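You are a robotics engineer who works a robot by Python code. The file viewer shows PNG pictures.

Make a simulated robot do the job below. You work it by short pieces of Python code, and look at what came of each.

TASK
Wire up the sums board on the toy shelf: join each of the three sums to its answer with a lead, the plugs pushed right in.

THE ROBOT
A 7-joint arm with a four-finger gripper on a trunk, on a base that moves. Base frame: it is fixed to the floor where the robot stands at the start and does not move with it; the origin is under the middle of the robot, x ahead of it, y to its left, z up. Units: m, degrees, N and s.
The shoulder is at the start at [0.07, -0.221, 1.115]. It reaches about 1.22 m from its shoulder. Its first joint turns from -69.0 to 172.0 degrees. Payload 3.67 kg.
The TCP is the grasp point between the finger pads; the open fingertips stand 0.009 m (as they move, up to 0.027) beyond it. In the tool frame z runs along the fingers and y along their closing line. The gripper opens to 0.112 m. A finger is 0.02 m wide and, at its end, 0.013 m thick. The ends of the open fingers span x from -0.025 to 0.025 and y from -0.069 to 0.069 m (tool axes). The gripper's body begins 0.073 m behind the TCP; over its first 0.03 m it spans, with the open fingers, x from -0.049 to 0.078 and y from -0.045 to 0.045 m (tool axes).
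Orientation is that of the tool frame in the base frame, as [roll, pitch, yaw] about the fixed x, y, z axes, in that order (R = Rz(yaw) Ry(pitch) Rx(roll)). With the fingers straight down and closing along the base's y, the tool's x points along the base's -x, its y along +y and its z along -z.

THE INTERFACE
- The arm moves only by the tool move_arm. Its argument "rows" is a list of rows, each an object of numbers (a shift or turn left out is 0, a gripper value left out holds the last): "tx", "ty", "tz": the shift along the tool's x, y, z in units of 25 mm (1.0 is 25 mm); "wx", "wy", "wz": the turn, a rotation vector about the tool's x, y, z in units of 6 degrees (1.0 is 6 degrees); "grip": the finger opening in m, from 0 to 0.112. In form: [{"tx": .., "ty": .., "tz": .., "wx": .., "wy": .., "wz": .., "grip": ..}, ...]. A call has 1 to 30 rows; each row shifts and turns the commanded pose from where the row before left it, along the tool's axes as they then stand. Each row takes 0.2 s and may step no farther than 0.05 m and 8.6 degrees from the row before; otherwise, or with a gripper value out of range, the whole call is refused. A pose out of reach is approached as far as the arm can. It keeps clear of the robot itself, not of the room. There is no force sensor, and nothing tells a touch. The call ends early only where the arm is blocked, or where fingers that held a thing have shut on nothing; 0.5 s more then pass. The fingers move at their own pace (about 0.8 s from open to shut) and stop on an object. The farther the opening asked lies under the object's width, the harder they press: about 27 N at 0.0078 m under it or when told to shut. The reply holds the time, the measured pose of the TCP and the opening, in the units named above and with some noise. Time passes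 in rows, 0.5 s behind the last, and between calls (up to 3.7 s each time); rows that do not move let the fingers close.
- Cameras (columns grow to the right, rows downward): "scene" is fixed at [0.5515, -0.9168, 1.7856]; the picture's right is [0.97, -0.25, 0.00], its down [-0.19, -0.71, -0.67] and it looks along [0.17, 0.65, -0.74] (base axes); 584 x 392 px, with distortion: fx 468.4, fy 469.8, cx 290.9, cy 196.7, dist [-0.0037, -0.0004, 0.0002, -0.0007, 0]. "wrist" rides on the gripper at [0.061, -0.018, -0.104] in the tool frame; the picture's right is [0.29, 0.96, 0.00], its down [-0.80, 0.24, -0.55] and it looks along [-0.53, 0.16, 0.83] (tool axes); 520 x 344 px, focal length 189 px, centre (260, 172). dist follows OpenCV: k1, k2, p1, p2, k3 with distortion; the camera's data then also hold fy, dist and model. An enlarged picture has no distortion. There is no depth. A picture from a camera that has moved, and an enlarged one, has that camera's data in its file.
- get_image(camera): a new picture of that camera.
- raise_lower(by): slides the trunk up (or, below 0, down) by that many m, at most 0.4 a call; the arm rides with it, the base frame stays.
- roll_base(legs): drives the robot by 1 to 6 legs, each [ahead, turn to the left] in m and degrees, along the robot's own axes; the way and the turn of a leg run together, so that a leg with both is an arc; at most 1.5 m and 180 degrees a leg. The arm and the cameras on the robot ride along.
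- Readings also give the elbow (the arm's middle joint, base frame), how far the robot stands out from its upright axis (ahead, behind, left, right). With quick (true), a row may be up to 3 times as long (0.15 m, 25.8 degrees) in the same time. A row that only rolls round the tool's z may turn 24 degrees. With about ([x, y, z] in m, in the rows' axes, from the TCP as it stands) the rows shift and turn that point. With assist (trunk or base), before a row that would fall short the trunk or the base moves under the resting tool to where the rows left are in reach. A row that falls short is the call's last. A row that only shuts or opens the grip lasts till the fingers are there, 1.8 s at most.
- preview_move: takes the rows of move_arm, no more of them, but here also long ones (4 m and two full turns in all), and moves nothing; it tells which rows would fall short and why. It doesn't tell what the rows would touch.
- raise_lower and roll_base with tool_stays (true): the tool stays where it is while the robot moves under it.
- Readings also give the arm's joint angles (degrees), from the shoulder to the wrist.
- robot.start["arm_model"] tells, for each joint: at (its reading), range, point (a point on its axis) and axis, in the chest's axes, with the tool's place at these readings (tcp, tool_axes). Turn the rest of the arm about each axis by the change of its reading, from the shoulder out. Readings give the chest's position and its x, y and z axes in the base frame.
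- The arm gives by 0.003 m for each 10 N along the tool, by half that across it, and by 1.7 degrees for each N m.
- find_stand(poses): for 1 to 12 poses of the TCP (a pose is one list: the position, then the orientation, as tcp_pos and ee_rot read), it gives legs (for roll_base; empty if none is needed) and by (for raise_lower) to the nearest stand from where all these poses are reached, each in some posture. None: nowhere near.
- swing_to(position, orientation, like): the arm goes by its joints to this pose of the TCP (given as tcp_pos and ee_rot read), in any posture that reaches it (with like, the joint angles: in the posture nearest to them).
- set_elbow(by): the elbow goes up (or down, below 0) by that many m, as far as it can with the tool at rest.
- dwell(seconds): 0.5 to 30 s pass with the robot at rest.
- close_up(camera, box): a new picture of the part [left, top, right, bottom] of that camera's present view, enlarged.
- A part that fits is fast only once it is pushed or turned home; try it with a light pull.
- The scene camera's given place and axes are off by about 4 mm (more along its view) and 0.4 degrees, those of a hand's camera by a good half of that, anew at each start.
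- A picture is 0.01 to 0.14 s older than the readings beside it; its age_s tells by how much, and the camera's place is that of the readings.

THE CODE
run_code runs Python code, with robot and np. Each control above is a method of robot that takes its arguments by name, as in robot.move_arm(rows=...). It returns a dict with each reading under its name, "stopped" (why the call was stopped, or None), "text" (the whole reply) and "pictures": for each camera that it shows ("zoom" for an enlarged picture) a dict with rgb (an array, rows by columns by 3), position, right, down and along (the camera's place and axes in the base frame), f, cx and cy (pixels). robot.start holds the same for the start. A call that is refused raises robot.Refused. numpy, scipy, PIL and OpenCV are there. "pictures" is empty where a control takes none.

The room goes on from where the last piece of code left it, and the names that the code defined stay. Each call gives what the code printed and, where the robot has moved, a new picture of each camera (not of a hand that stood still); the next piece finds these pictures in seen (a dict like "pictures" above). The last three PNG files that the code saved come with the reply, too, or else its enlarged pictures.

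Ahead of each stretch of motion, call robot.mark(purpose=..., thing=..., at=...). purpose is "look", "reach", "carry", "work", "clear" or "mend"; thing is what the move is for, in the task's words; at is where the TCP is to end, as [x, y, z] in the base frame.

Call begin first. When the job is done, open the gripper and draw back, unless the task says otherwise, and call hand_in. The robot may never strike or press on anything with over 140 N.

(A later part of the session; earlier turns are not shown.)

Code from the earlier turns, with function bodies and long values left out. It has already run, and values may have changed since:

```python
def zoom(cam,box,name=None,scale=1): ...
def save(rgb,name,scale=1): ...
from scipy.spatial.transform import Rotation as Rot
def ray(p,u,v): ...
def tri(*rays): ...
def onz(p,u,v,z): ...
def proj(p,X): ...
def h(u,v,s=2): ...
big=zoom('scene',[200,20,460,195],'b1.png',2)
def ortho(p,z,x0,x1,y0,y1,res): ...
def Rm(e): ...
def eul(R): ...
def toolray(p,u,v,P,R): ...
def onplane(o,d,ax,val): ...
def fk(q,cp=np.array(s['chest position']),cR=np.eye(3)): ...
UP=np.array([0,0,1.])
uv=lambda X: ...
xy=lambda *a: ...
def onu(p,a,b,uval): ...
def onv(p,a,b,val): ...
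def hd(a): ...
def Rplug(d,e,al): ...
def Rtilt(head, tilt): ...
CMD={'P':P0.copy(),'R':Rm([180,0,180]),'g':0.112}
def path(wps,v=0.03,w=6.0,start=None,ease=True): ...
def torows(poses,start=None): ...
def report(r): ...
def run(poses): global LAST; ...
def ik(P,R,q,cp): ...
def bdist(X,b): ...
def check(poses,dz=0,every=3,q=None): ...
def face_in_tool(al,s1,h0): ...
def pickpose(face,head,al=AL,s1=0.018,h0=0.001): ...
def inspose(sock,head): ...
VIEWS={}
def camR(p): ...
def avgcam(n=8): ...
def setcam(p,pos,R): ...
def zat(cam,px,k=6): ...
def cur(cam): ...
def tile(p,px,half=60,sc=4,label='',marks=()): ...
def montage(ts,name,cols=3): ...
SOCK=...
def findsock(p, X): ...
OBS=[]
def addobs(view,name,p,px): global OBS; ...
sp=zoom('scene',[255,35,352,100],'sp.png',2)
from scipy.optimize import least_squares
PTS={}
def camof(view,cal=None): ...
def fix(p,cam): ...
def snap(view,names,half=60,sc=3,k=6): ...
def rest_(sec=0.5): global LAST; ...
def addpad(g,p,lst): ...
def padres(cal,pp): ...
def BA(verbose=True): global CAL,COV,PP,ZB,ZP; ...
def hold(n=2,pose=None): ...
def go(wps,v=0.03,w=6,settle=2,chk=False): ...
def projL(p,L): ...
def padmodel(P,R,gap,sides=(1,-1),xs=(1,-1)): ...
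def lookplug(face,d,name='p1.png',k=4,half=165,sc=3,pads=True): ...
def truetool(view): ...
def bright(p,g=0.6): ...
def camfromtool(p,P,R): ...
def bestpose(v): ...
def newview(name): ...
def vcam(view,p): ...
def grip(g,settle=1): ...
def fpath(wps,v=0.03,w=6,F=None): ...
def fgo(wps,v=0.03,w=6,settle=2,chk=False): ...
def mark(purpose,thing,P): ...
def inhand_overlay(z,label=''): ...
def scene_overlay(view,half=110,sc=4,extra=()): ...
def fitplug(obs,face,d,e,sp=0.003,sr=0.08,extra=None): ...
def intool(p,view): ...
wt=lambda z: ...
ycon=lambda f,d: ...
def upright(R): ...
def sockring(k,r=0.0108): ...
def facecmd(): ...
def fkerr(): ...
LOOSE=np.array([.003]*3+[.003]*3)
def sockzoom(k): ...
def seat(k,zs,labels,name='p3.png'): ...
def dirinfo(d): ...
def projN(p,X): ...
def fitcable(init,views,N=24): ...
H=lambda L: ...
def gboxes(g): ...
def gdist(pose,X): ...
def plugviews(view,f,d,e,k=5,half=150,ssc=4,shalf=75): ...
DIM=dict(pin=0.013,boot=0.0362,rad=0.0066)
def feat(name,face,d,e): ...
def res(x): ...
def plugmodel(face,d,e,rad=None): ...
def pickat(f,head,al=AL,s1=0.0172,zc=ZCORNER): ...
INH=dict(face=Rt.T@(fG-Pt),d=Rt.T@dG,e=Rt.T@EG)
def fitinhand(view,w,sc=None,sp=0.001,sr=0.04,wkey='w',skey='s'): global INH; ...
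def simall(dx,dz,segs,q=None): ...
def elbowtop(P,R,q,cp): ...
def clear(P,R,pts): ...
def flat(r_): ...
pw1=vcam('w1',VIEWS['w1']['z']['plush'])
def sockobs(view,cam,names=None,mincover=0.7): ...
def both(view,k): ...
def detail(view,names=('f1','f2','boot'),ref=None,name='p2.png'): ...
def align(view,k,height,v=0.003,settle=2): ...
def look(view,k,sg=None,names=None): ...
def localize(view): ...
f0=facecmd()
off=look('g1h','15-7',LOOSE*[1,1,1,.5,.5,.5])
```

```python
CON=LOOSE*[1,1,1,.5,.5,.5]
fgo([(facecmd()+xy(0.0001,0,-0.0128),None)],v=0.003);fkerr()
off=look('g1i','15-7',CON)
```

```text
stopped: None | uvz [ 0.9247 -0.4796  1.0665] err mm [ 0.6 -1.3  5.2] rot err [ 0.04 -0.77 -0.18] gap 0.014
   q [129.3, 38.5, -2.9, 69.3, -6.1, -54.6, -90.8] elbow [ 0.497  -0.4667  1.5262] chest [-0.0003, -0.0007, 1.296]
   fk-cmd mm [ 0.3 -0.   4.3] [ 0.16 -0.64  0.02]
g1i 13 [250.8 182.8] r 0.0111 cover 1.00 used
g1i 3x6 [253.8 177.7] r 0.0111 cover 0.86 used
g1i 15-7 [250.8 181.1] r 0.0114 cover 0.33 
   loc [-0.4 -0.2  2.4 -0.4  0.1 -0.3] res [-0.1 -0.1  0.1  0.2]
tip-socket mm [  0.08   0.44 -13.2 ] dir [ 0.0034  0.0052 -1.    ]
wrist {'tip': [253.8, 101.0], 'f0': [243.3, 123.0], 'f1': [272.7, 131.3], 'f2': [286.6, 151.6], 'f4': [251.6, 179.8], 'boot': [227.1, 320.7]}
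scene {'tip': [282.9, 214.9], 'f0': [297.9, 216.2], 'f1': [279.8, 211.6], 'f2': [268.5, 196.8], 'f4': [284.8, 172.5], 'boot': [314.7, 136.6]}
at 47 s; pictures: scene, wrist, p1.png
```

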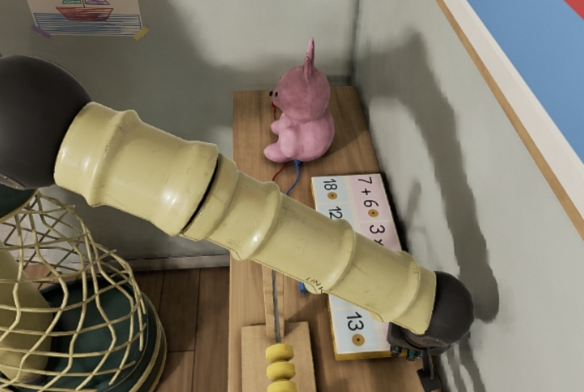

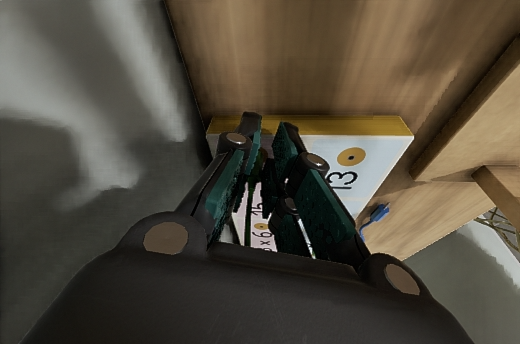

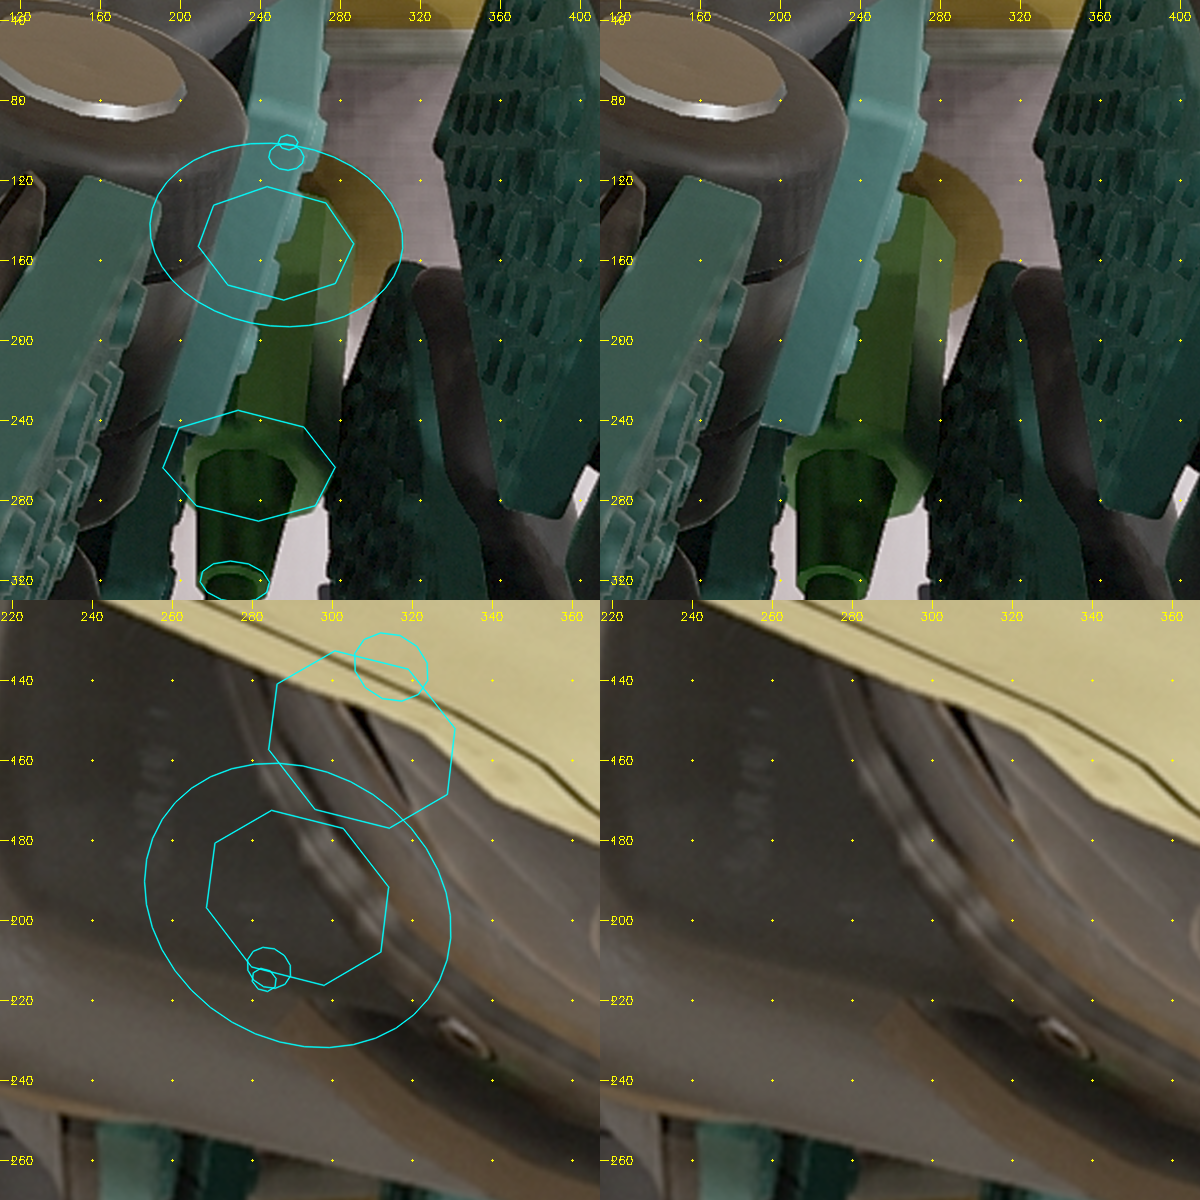

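```python
zA=VIEWS['g1i']['z']['w']
fgo([(facecmd()+[0,0,0.0054],None)],v=0.003);fkerr()
off=look('g1j','15-7',CON)
montage([tile(bright(z,0.5),(275,150),50,5,l) for z,l in((VIEWS['wb']['z']['body'],'first plug, home'),(zA,'pressed'),(VIEWS['g1j']['z']['w'],'pulled'))],'p1.png',3)
```

```text
stopped: None | uvz [ 0.9247 -0.4794  1.0667] err mm [ 0.7 -1.2  0. ] rot err [ 0.09 -0.17  0.01] gap 0.014
   q [129.5, 38.2, -3.1, 69.5, -6.3, -54.6, -90.5] elbow [ 0.4998 -0.463   1.5249] chest [0.0005, -0.0011, 1.2956]
   fk-cmd mm [-0.1  1.2  0.7] [ 0.13 -0.25  0.01]
g1j 13 [249.8 184.2] r 0.0111 cover 1.00 used
g1j 3x6 [253.7 181.5] r 0.0111 cover 0.86 used
g1j 15-7 [261.7 180.1] r 0.0096 cover 0.42 
   loc [-0.2 -0.7 -0.8  0.1 -0.   0.1] res [ 0.   0.  -0.  -0.1]
tip-socket mm [  0.03   0.2  -13.03] dir [ 0.0006 -0.0019 -1.    ]
wrist {'tip': [253.8, 101.0], 'f0': [243.3, 123.0], 'f1': [272.7, 131.3], 'f2': [286.6, 151.6], 'f4': [251.6, 179.8], 'boot': [227.1, 320.7]}
scene {'tip': [283.1, 215.4], 'f0': [298.1, 216.4], 'f1': [280.0, 211.7], 'f2': [268.7, 197.0], 'f4': [284.9, 172.7], 'boot': [315.0, 136.0]}
at 48 s; pictures: scene, wrist, p1.png
```

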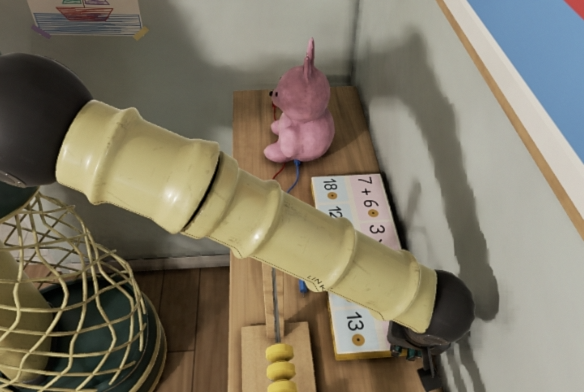

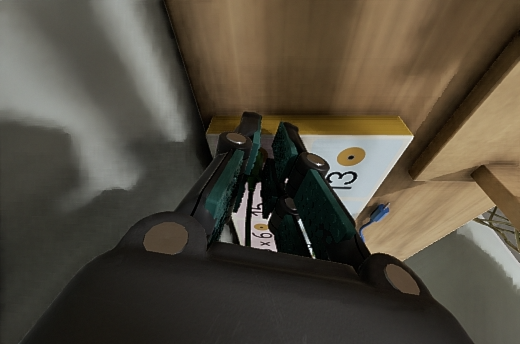

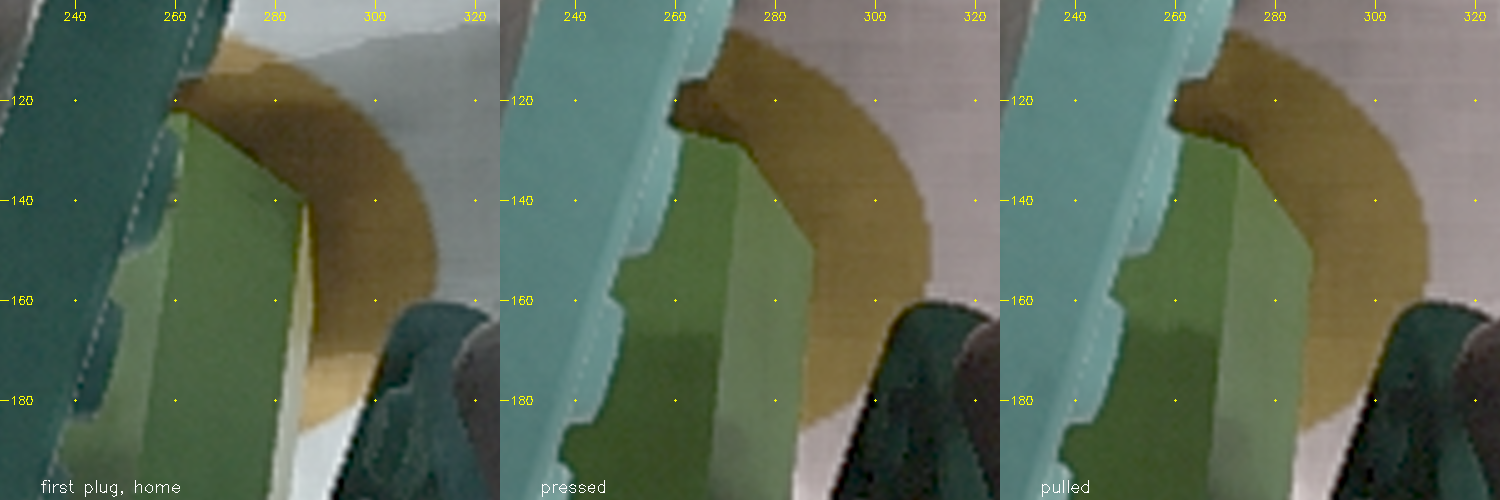

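```python
fgo([(facecmd()+[0,0,-0.0082],None)],v=0.003);fkerr()
off=look('g1k','15-7',CON)
montage([tile(bright(z,0.5),(275,150),50,5,l) for z,l in((VIEWS['wb']['z']['body'],'first plug, home'),(zA,'pressed'),(VIEWS['g1k']['z']['w'],'pressed harder'))],'p1.png',3)
```

```text
stopped: None | uvz [ 0.9245 -0.4796  1.0664] err mm [ 0.4 -1.3  7.9] rot err [ 0.29 -0.77  0.01] gap 0.014
   q [129.3, 38.6, -2.8, 69.3, -6.2, -54.5, -90.8] elbow [ 0.501  -0.4672  1.5259] chest [-0.0006, -0.0007, 1.2942]
   fk-cmd mm [ 0.6 -0.3  6.9] [ 0.26 -0.69 -0.01]
g1k 13 [253.7 183.6] r 0.0110 cover 1.00 used
g1k 3x6 [260. 175.] r 0.0110 cover 0.83 used
g1k 15-7 [264.  179.7] r 0.0105 cover 0.33 
   loc [-0.7 -0.1  3.9 -0.3  0.1 -0.1] res [-0.  -0.1  0.   0.1]
tip-socket mm [  0.08   0.36 -13.16] dir [ 0.0052  0.0049 -1.    ]
wrist {'tip': [253.8, 101.0], 'f0': [243.3, 123.0], 'f1': [272.7, 131.3], 'f2': [286.6, 151.6], 'f4': [251.6, 179.8], 'boot': [227.1, 320.7]}
scene {'tip': [283.0, 215.0], 'f0': [297.9, 216.4], 'f1': [279.8, 211.8], 'f2': [268.5, 197.0], 'f4': [284.8, 172.7], 'boot': [314.5, 136.8]}
at 50 s; pictures: scene, wrist, p1.png
```

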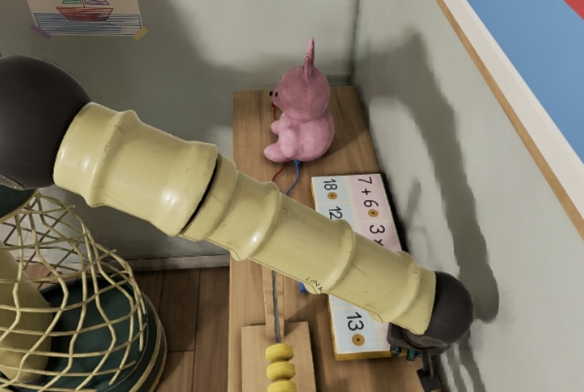

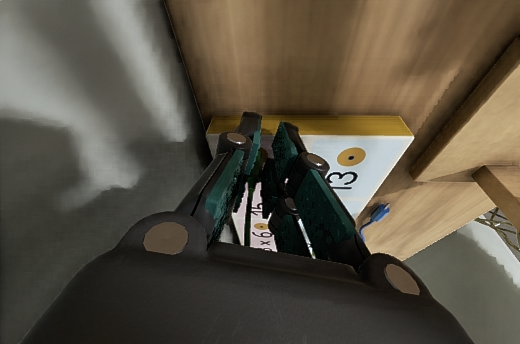

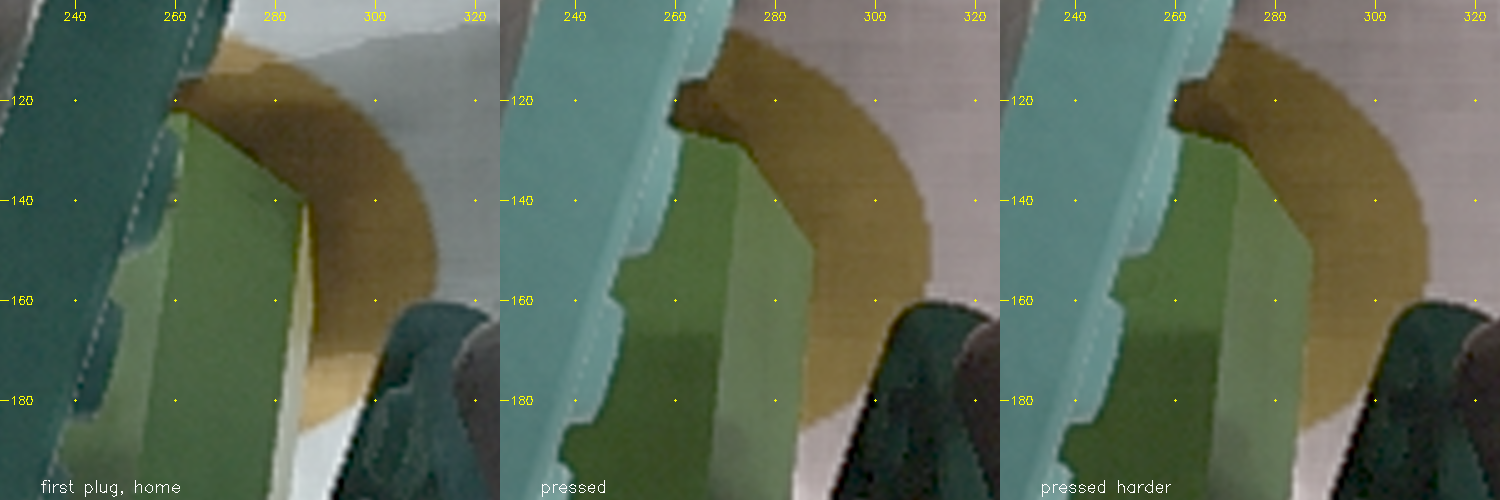

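```python
fgo([(facecmd()+[0,0,0.0089],None)],v=0.003);fkerr()
off=look('g1l','15-7',CON)
montage([tile(bright(z,0.5),(275,150),50,5,l) for z,l in((VIEWS['g1k']['z']['w'],'pressed'),(VIEWS['g1l']['z']['w'],'pulled'))],'p1.png',2)
ps_=fix(sp,'scene')
print('ear1',uv(PTS['ear1']))
pf=vcam('w1',VIEWS['w1']['full'])
for nm_,a,b in[('ear1 outer base',(623,517),(716,494)),('ear1 near top',(605,275),(955,590))]:
    x_,e_=tri(ray(ps_,*h(*a)),ray(pw1,*h(*b)));print(nm_,uv(x_),e_)
```

```text
stopped: None | uvz [ 0.9247 -0.4794  1.0667] err mm [ 0.7 -1.2 -0.7] rot err [-0.01 -0.17  0.01] gap 0.014
   q [129.5, 38.2, -3.1, 69.5, -6.4, -54.7, -90.4] elbow [ 0.4995 -0.4613  1.5263] chest [-0.0002, -0.0016, 1.2947]
   fk-cmd mm [-0.5  1.  -0.1] [ 0.03 -0.17  0.05]
g1l 13 [252.  166.7] r 0.0109 cover 1.00 used
g1l 3x6 [256.2 167.6] r 0.0109 cover 0.86 used
g1l 15-7 [253.6 167.3] r 0.0111 cover 0.33 
   loc [ 0.  -0.7 -1.2 -0.1  0.1 -0.2] res [-0.  -0.1  0.1  0.1]
tip-socket mm [ -0.04   0.1  -13.12] dir [-0.0015 -0.0029 -1.    ]
wrist {'tip': [253.8, 101.0], 'f0': [243.3, 123.0], 'f1': [272.7, 131.3], 'f2': [286.6, 151.6], 'f4': [251.6, 179.8], 'boot': [227.1, 320.7]}
scene {'tip': [282.8, 215.9], 'f0': [298.0, 216.8], 'f1': [279.9, 212.2], 'f2': [268.6, 197.4], 'f4': [284.8, 173.2], 'boot': [315.1, 136.3]}
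ear1 [0.801  0.042  1.2778]
ear1 outer base [0.7999 0.0356 1.2292] [0.0002 0.0002]
ear1 near top [0.7969 0.0425 1.2706] [0.0016 0.0016]
at 51 s; pictures: scene, wrist, p1.png
```

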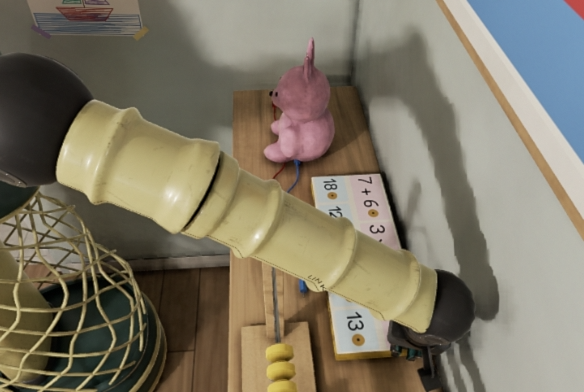

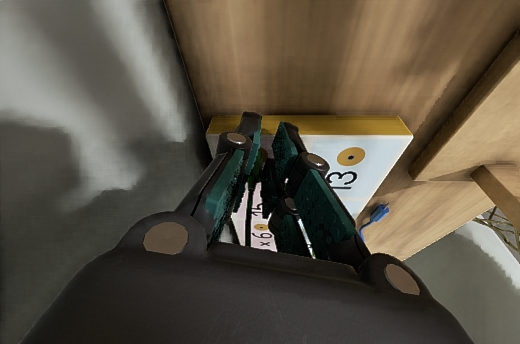

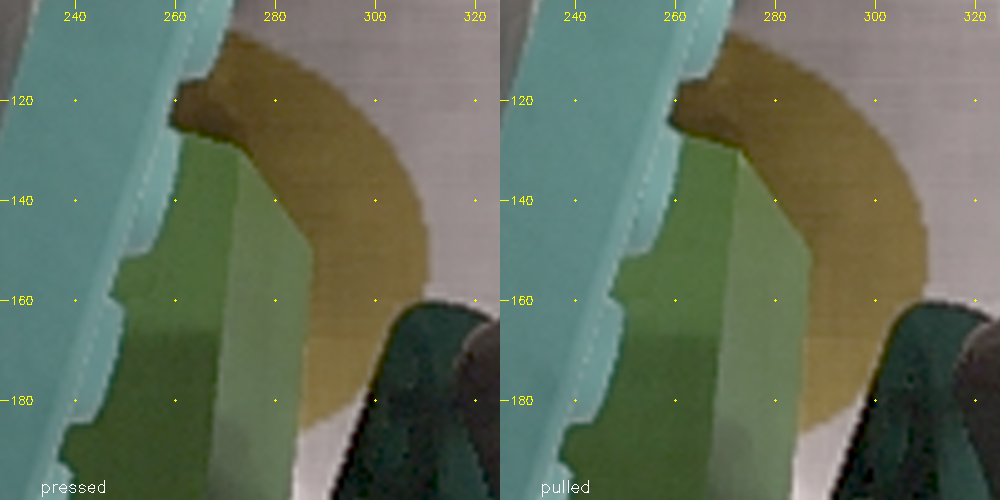

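```python
P1=CMD['P']-[0,0,0.001];R1=CMD['R'];eh=hd(162)
P2=P1+xy(-0.035,0.0,0.15)
mark('clear','green lead, plug in the sum 15 - 7',P2)
pl=[(P1,R1,0.031)]*2+path([(P1+0.012*eh+[0,0,0.014],None),(P1+0.022*eh+xy(-0.004,0,0.07),None),(P2,Rtilt(150,-12),0.04)],v=0.028,start=(P1,R1,0.031))
check(pl,every=2)
run(pl+hold(1,pl[-1]));newview('g1m');sockobs('g1m','wrist')
zw=zoom('wrist',[140,90,400,262],'p2.png',2)
```

```text
0 [ 0.924 -0.478  1.066] [129.  38.  -3.  69.  -6. -55. -90.] el [ 0.5  -0.46  1.53] {'post': 0.049, 'abacus': 0.03, 'wall': 0.017} 
2 [ 0.921 -0.488  1.076] [130.  39.  -4.  69.  -7. -56. -91.] el [ 0.49 -0.47  1.53] {'post': 0.058, 'abacus': 0.034, 'wall': 0.02} 
4 [ 0.914 -0.499  1.128] [135.  38.  -6.  69.  -7. -59. -90.] el [ 0.48 -0.47  1.56] {'post': 0.091, 'abacus': 0.069, 'wall': 0.026} 
6 [ 0.903 -0.493  1.179] [140.  35. -10.  73.  -7. -59. -83.] el [ 0.45 -0.45  1.6 ] {'post': 0.116, 'abacus': 0.107, 'wall': 0.04} 
8 [ 0.889 -0.478  1.216] [145.  32. -13.  77.  -6. -58. -77.] el [ 0.44 -0.43  1.63] {'post': 0.116, 'abacus': 0.1, 'wall': 0.055} 
stopped: None | uvz [ 0.8919 -0.4779  1.2188] err mm [2.9 0.3 2.4] rot err [ 0.06 -0.4  -0.2 ] gap 0.038
   q [144.7, 31.6, -12.9, 76.2, -5.4, -58.2, -77.1] elbow [ 0.439  -0.4286  1.6338] chest [-0.0008, -0.0007, 1.2944]
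g1m 21 [255.9 177.1] r 0.0107 cover 0.28 
g1m 13 [256.2 179.1] r 0.0109 cover 1.00 used
g1m 7+6 [255.  174.4] r 0.0109 cover 0.47 
g1m 3x6 [258.4 175.4] r 0.0110 cover 1.00 used
g1m 15-7 [255.9 179. ] r 0.0112 cover 0.78 used
at 53 s; pictures: scene, wrist, p2.png
```

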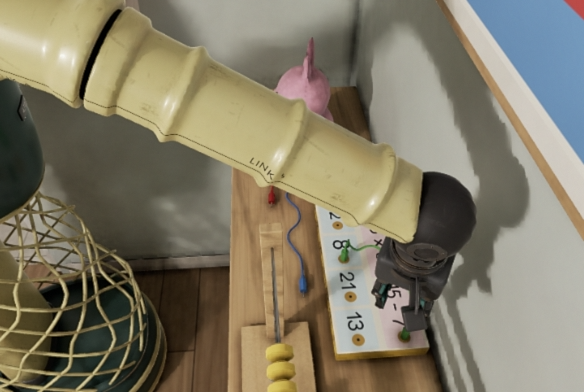

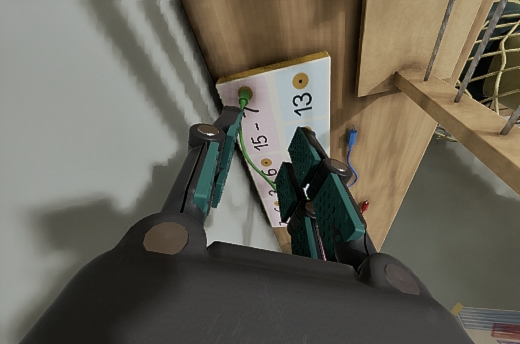

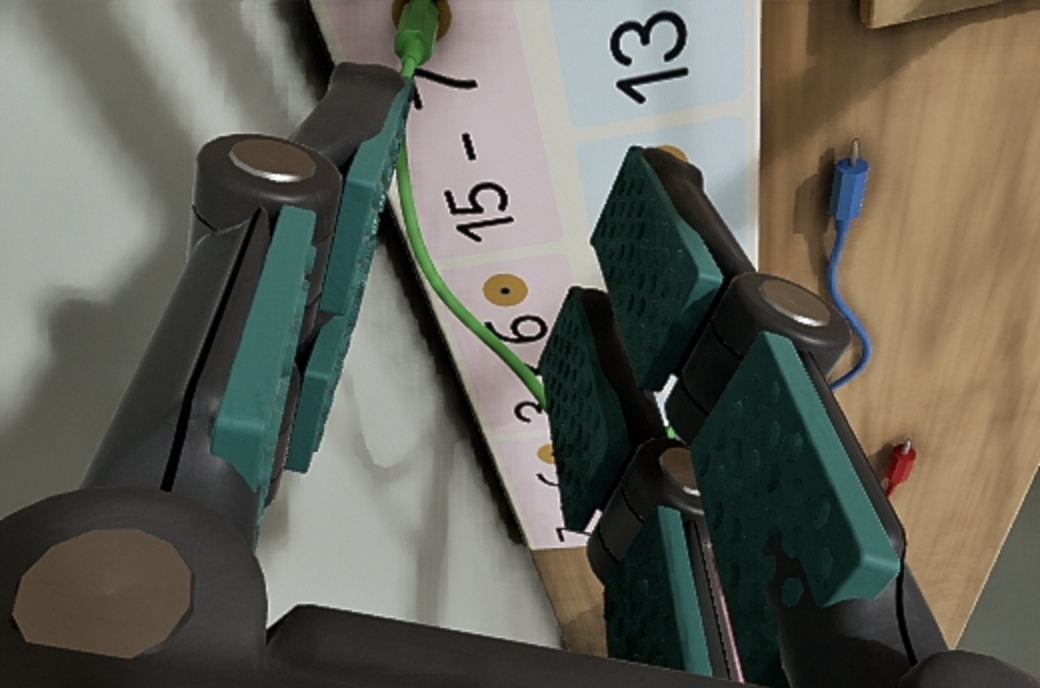

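```python
VIEWS['g1m']['z']['c']=zw;localize('g1m')
EAR=xy(0.800,0.056,1.262)
pl=path([(xy(0.84,-0.27,1.30),Rtilt(85,-3)),(xy(0.80,0.035,1.335),Rtilt(0,0),0.045)],v=0.035,w=8)
check(pl,every=3);print(len(pl),robot.preview_move(rows=torows(pl))['text'])
mark('reach','plush toy that sits on the leads',EAR)
run(pl+hold(1,pl[-1]));newview('e0');VIEWS['e0']['sg']=np.array([.001]*3+[.0015]*3);sockobs('e0','wrist');localize('e0')
zw=zoom('wrist',[180,60,380,200],'p2.png',2);zs=zoom('scene',[305,195,445,365],'p1.png',2)
```

```text
loc [ 0.5 -0.1  0.3 -0.9 -0.9 -0.7] res [ 0.  -0.7  0.1  1.  -0.6  0.3]
0 [ 0.886 -0.466  1.223] [145.  30. -14.  78.  -4. -57. -73.] el [ 0.43 -0.41  1.64] {'post': 0.108, 'abacus': 0.095, 'wall': 0.059} 
3 [ 0.866 -0.393  1.26 ] [148.  18. -19.  85.   3. -54. -49.] el [ 0.42 -0.32  1.69] {'post': 0.067, 'abacus': 0.07, 'wall': 0.078} 
6 [ 0.849 -0.317  1.289] [149.   5. -22.  89.  12. -56. -26.] el [ 0.41 -0.21  1.72] {'post': 0.088, 'abacus': 0.105, 'wall': 0.093} 
9 [ 0.834 -0.237  1.306] [148.  -6. -25.  91.  20. -60.  -3.] el [ 0.4  -0.11  1.72] {'post': 0.174, 'abacus': 0.184, 'wall': 0.104} 
12 [ 0.822 -0.154  1.32 ] [148. -16. -27.  92.  29. -65.  21.] el [ 0.38 -0.03  1.7 ] {'post': 0.246, 'abacus': 0.256, 'wall': 0.115} 
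15 [ 0.81  -0.069  1.33 ] [148. -23. -26.  90.  34. -69.  48.] el [0.36 0.03 1.69] {'post': 0.326, 'abacus': 0.336, 'wall': 0.123} 
18 [0.801 0.02  1.335] [150. -23. -16.  87.  30. -69.  82.] el [0.34 0.03 1.69] {'post': 0.41, 'abacus': 0.422, 'wall': 0.129} 
19 [0.8   0.035 1.335] [150. -23. -14.  87.  29. -69.  88.] el [0.34 0.04 1.7 ] {'post': 0.425, 'abacus': 0.436, 'wall': 0.13} 
20 every row is in reach
stopped: None | uvz [0.7983 0.0356 1.3358] err mm [-1.7  0.6  0.8] rot err [-0.2  0.2  0. ] gap 0.0443
   q [152.1, -11.8, -0.7, 87.2, 11.9, -64.8, 100.3] elbow [ 0.3568 -0.0559  1.728 ] chest [-0.0005, -0.0005, 1.2949]
e0 18 [261.6 175.8] r 0.0108 cover 1.00 used
e0 12 [262.5 174.2] r 0.0107 cover 1.00 used
e0 8 [262.7 174. ] r 0.0108 cover 0.78 used
e0 21 [264.2 172.4] r 0.0107 cover 1.00 used
e0 13 [261.5 173.2] r 0.0107 cover 1.00 used
e0 3x6 [263.5 172.2] r 0.0109 cover 1.00 used
e0 15-7 [261.8 172.9] r 0.0115 cover 0.78 
   loc [-0.5  0.4  0.3 -0.3 -0.6 -0.1] res [-0.2 -0.4  0.  -0.1  0.1  0.1 -0.4  0.1 -0.1  0.3  0.3  0.1]
at 58 s; pictures: scene, wrist, p2.png, p1.png
```

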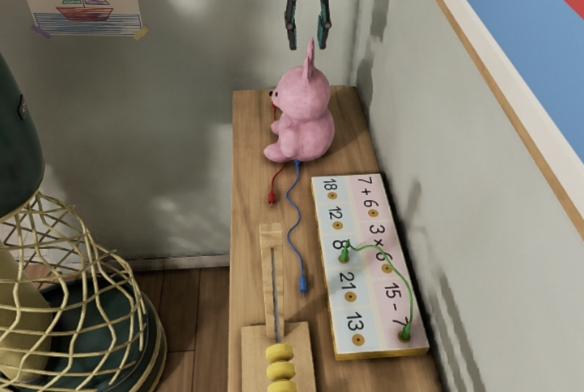

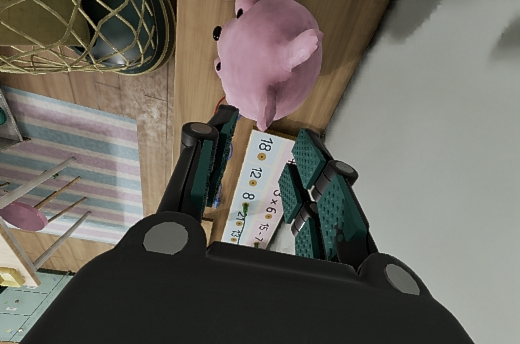

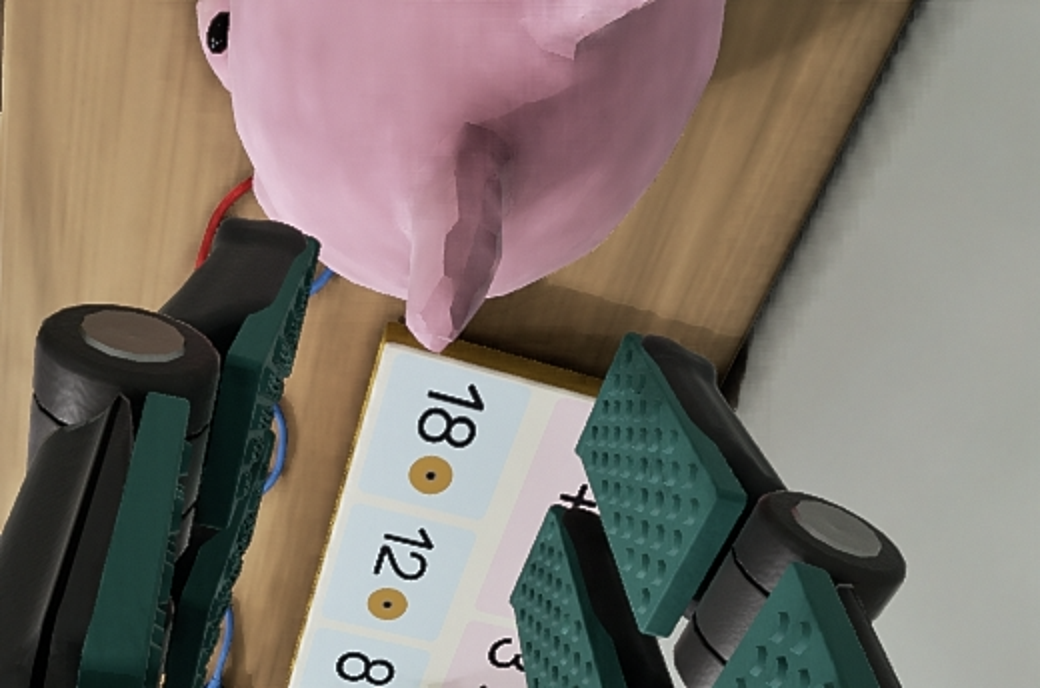

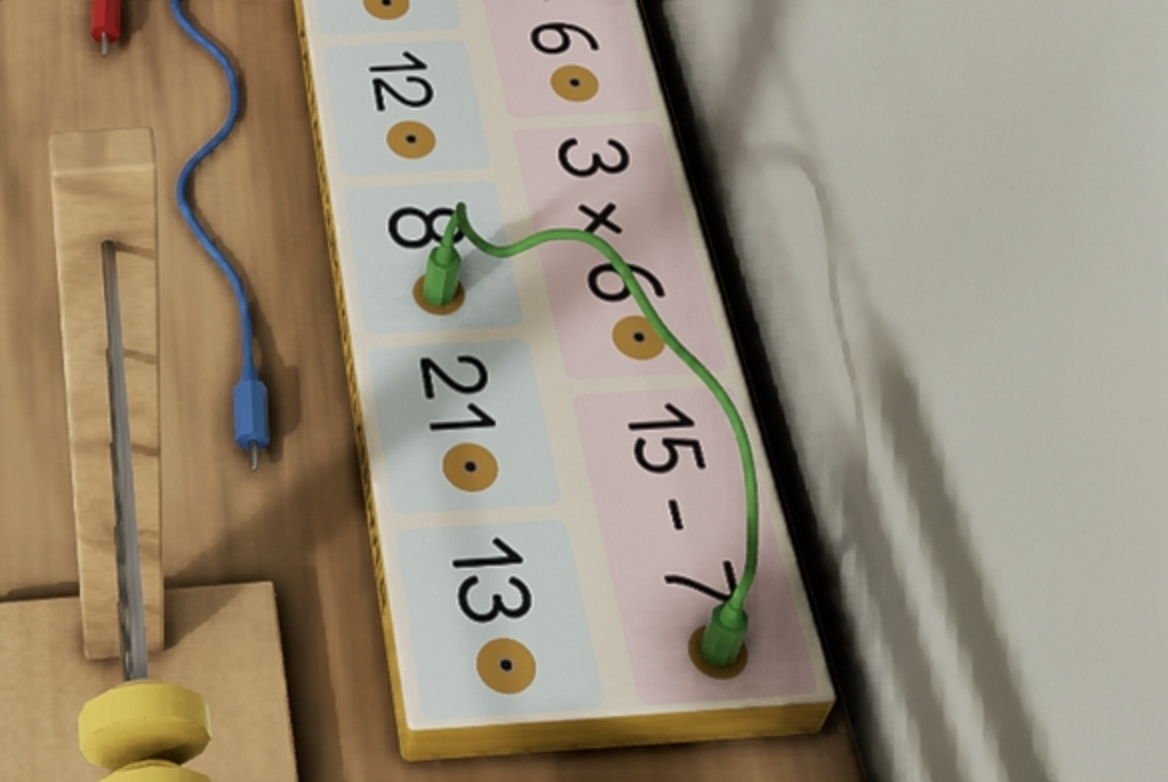

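```python
ZSG=zs;pe=vcam('e0',zw)
seatts=[]
for k in('8','15-7'):
    pf=bright(fix(sockzoom(k),'scene'),0.6);seatts.append(tile(pf,proj(pf,SOCK[k])-[0,10],55,5,k,projL(pf,sockring(k,0.0068)+[[SOCK[k]+[0,0,0.036]]])))
montage(seatts,'p3.png',2)
zc=zoom('wrist',[215,185,305,250],'p2.png',2)
print('ear tip',uv(tri(ray(pe,*h(440,348)),ray(fix(sp,'scene'),*h(634,246)))[0]))
for a in[(463,124),(456,170),(458,230),(443,275),(440,348)]: print(a,onu(pe,*h(*a),0.8005))
pfull=vcam('e0',cur('wrist'));print('ear2',uv(tri(ray(pfull,320,31),ray(fix(sp,'scene'),*h(688,30)))[0]))
pb_=fix(big,'scene')
for nm_,a,v_ in[('back',(603,490),0.094),('head back',(583,310),0.094),('near foot',(287,592),0.045),('far foot',(318,475),0.145)]: print(nm_,onv(pb_,*h(*a),v_))
PLUSH0=zoom('scene',[245,30,365,175])
```

```text
ear tip [0.8001 0.039  1.2796]
(463, 124) [0.8005 0.0617 1.1838]
(456, 170) [0.8005 0.054  1.2015]
(458, 230) [0.8005 0.0509 1.2434]
(443, 275) [0.8005 0.0408 1.2419]
(440, 348) [0.8005 0.0367 1.2731]
ear2 [0.8167 0.1175 1.2752]
back [0.8801 0.094  1.0392]
head back [0.8608 0.094  1.1587]
near foot [0.7023 0.045  1.0165]
far foot [0.7227 0.145  1.0157]
at 58 s; pictures: p3.png, p2.png
```

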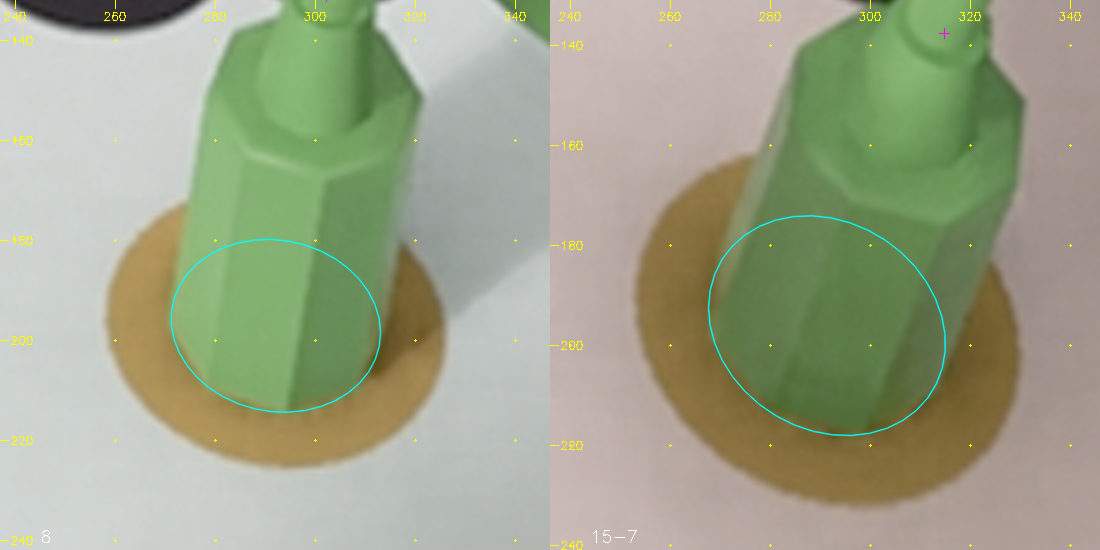

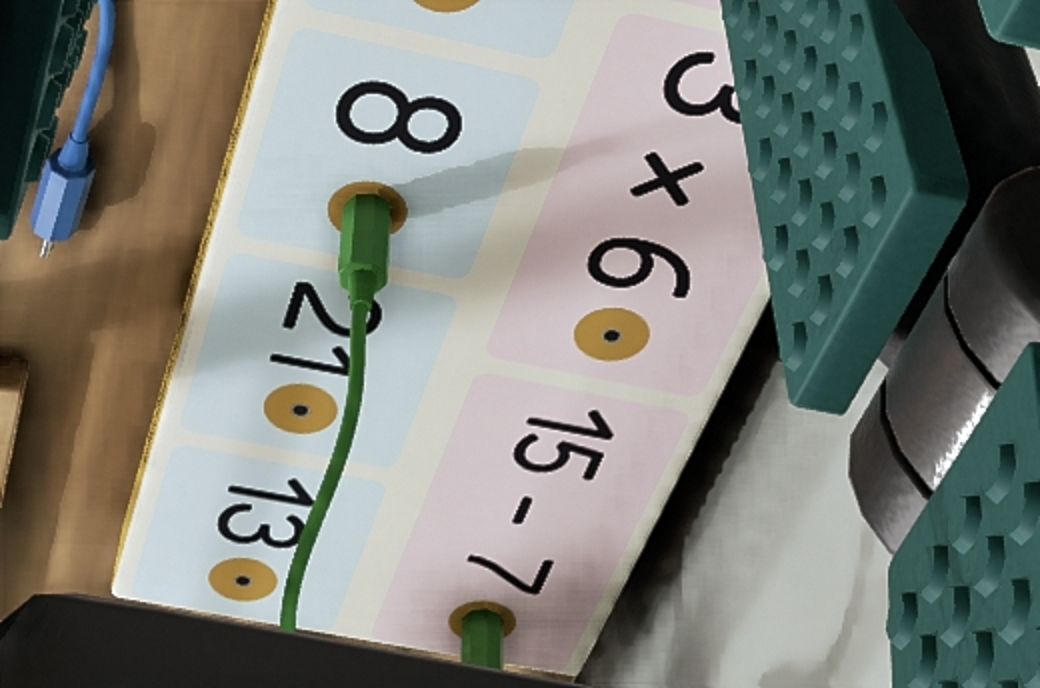

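```python
pm=vcam('g1m',VIEWS['g1m']['z']['c'])
CG=fitcable([SOCK['8']+[0,0,.036],xy(.85,-.30,1.10),xy(.85,-.34,1.14),xy(.88,-.36,1.17),xy(.92,-.41,1.15),xy(.935,-.44,1.10),SOCK['15-7']+[0,0,.036]],
 [(fix(ZSG,'scene'),H([(452,225),(461,207),(470,235),(500,253),(540,238),(575,234),(615,260),(645,310),(690,365),(735,420),(752,490),(750,570)])),
  (vcam('e0',zc),H([(358,360),(348,430),(320,510),(297,570),(288,625)])),
  (pm,H([(403,170),(410,230),(435,285),(480,332),(520,370),(543,402),(672,433)]))])
print(uv(CG).round(3))
n_=np.cross(hd(-12),UP)
for a in[(463,124),(456,170),(458,230),(443,275),(440,348)]:
    o,d_=ray(pe,*h(*a));print(uv(o+d_*((xy(0.8005,0.041,1.278)-o)@n_)/(d_@n_)))
EAR=xy(0.8022,0.049,1.263);REAR=Rtilt(-11,0)
go([(EAR+[0,0,0.035],REAR),(EAR,REAR)],v=0.02,settle=1);fkerr()
zw=zoom('wrist',[190,70,350,200],'p2.png',2);zs=zoom('scene',[265,40,362,105],'p1.png',2)
```

```text
len 0.3225588146973873 cost 4.716423862690687
[[ 0.85  -0.287  1.065]
 [ 0.852 -0.287  1.079]
 [ 0.852 -0.291  1.093]
 [ 0.851 -0.298  1.105]
 [ 0.849 -0.308  1.114]
 [ 0.847 -0.32   1.122]
 [ 0.848 -0.332  1.129]
 [ 0.852 -0.343  1.136]
 [ 0.859 -0.35   1.147]
 [ 0.866 -0.354  1.158]
 [ 0.874 -0.359  1.169]
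 [ 0.881 -0.368  1.175]
 [ 0.887 -0.381  1.177]
 [ 0.892 -0.393  1.173]
 [ 0.899 -0.404  1.167]
 [ 0.908 -0.413  1.161]
 [ 0.917 -0.42   1.153]
 [ 0.925 -0.426  1.143]
 [ 0.929 -0.432  1.131]
 [ 0.931 -0.437  1.118]
 [ 0.932 -0.442  1.105]
 [ 0.934 -0.447  1.092]
 [ 0.934 -0.451  1.079]
 [ 0.932 -0.454  1.065]]
[0.8038 0.0564 1.1464]
[0.8025 0.0502 1.1807]
[0.8019 0.0478 1.2307]
[0.8005 0.0408 1.2422]
[0.7999 0.0383 1.2774]
stopped: None | uvz [0.8027 0.0504 1.2631] err mm [0.5 1.4 0.1] rot err [ 0.2 -0.1 -0.2] gap 0.0443
   q [148.0, -12.7, 0.3, 89.4, 12.5, -58.7, 111.6] elbow [ 0.3827 -0.0392  1.7051] chest [0.0011, 0.0002, 1.2932]
   fk-cmd mm [-1.6  0.8  0.3] [ 0.18 -0.04 -0.26]
at 60 s; pictures: scene, wrist, p2.png, p1.png
```

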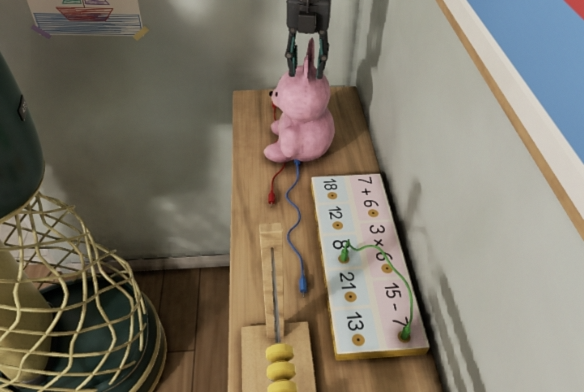

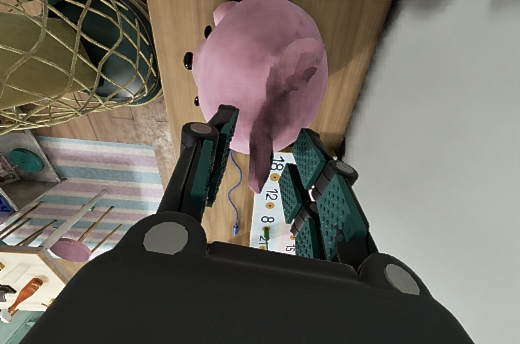

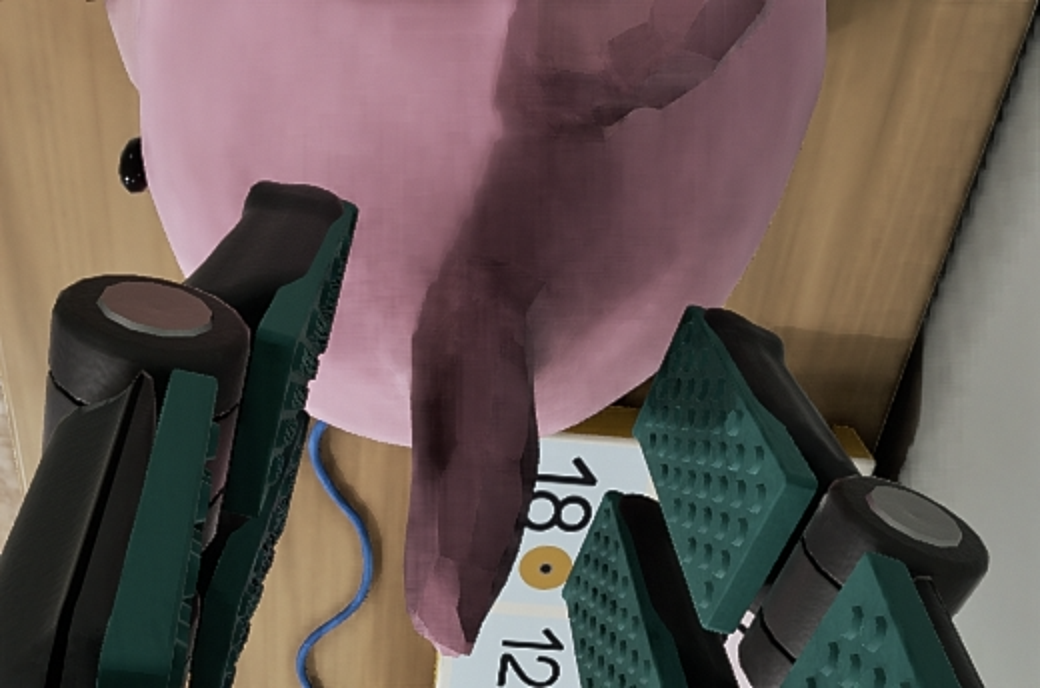

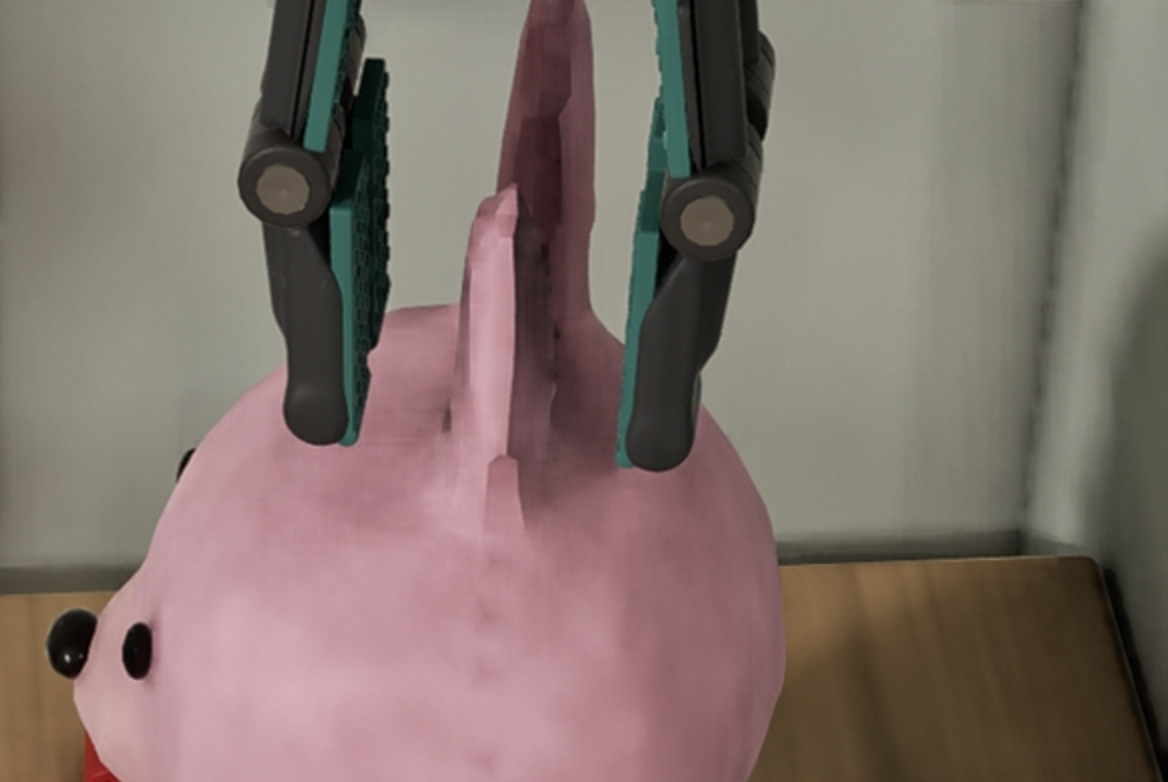

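```python
r=grip(0.0,1)
PARK=EAR+xy(0.083,0.085,0)
if 0.008<r['finger_gap']<0.025:
    mark('carry','plush toy, aside from the leads',PARK)
    go([(EAR+[0,0,0.028],None)],v=0.012,settle=1);fkerr()
zs=zoom('scene',[245,30,365,175],'p1.png',2)
```

```text
stopped: None | uvz [0.8024 0.05   1.2636] err mm [0.2 1.  0.6] rot err [ 0.2 -0.1 -0.2] gap 0.0
   q [148.1, -12.7, 0.3, 89.4, 12.5, -58.8, 111.6] elbow [ 0.3858 -0.0373  1.7088] chest [0.0011, -0.0001, 1.2931]
at 61 s; pictures: scene, wrist, p1.png
```

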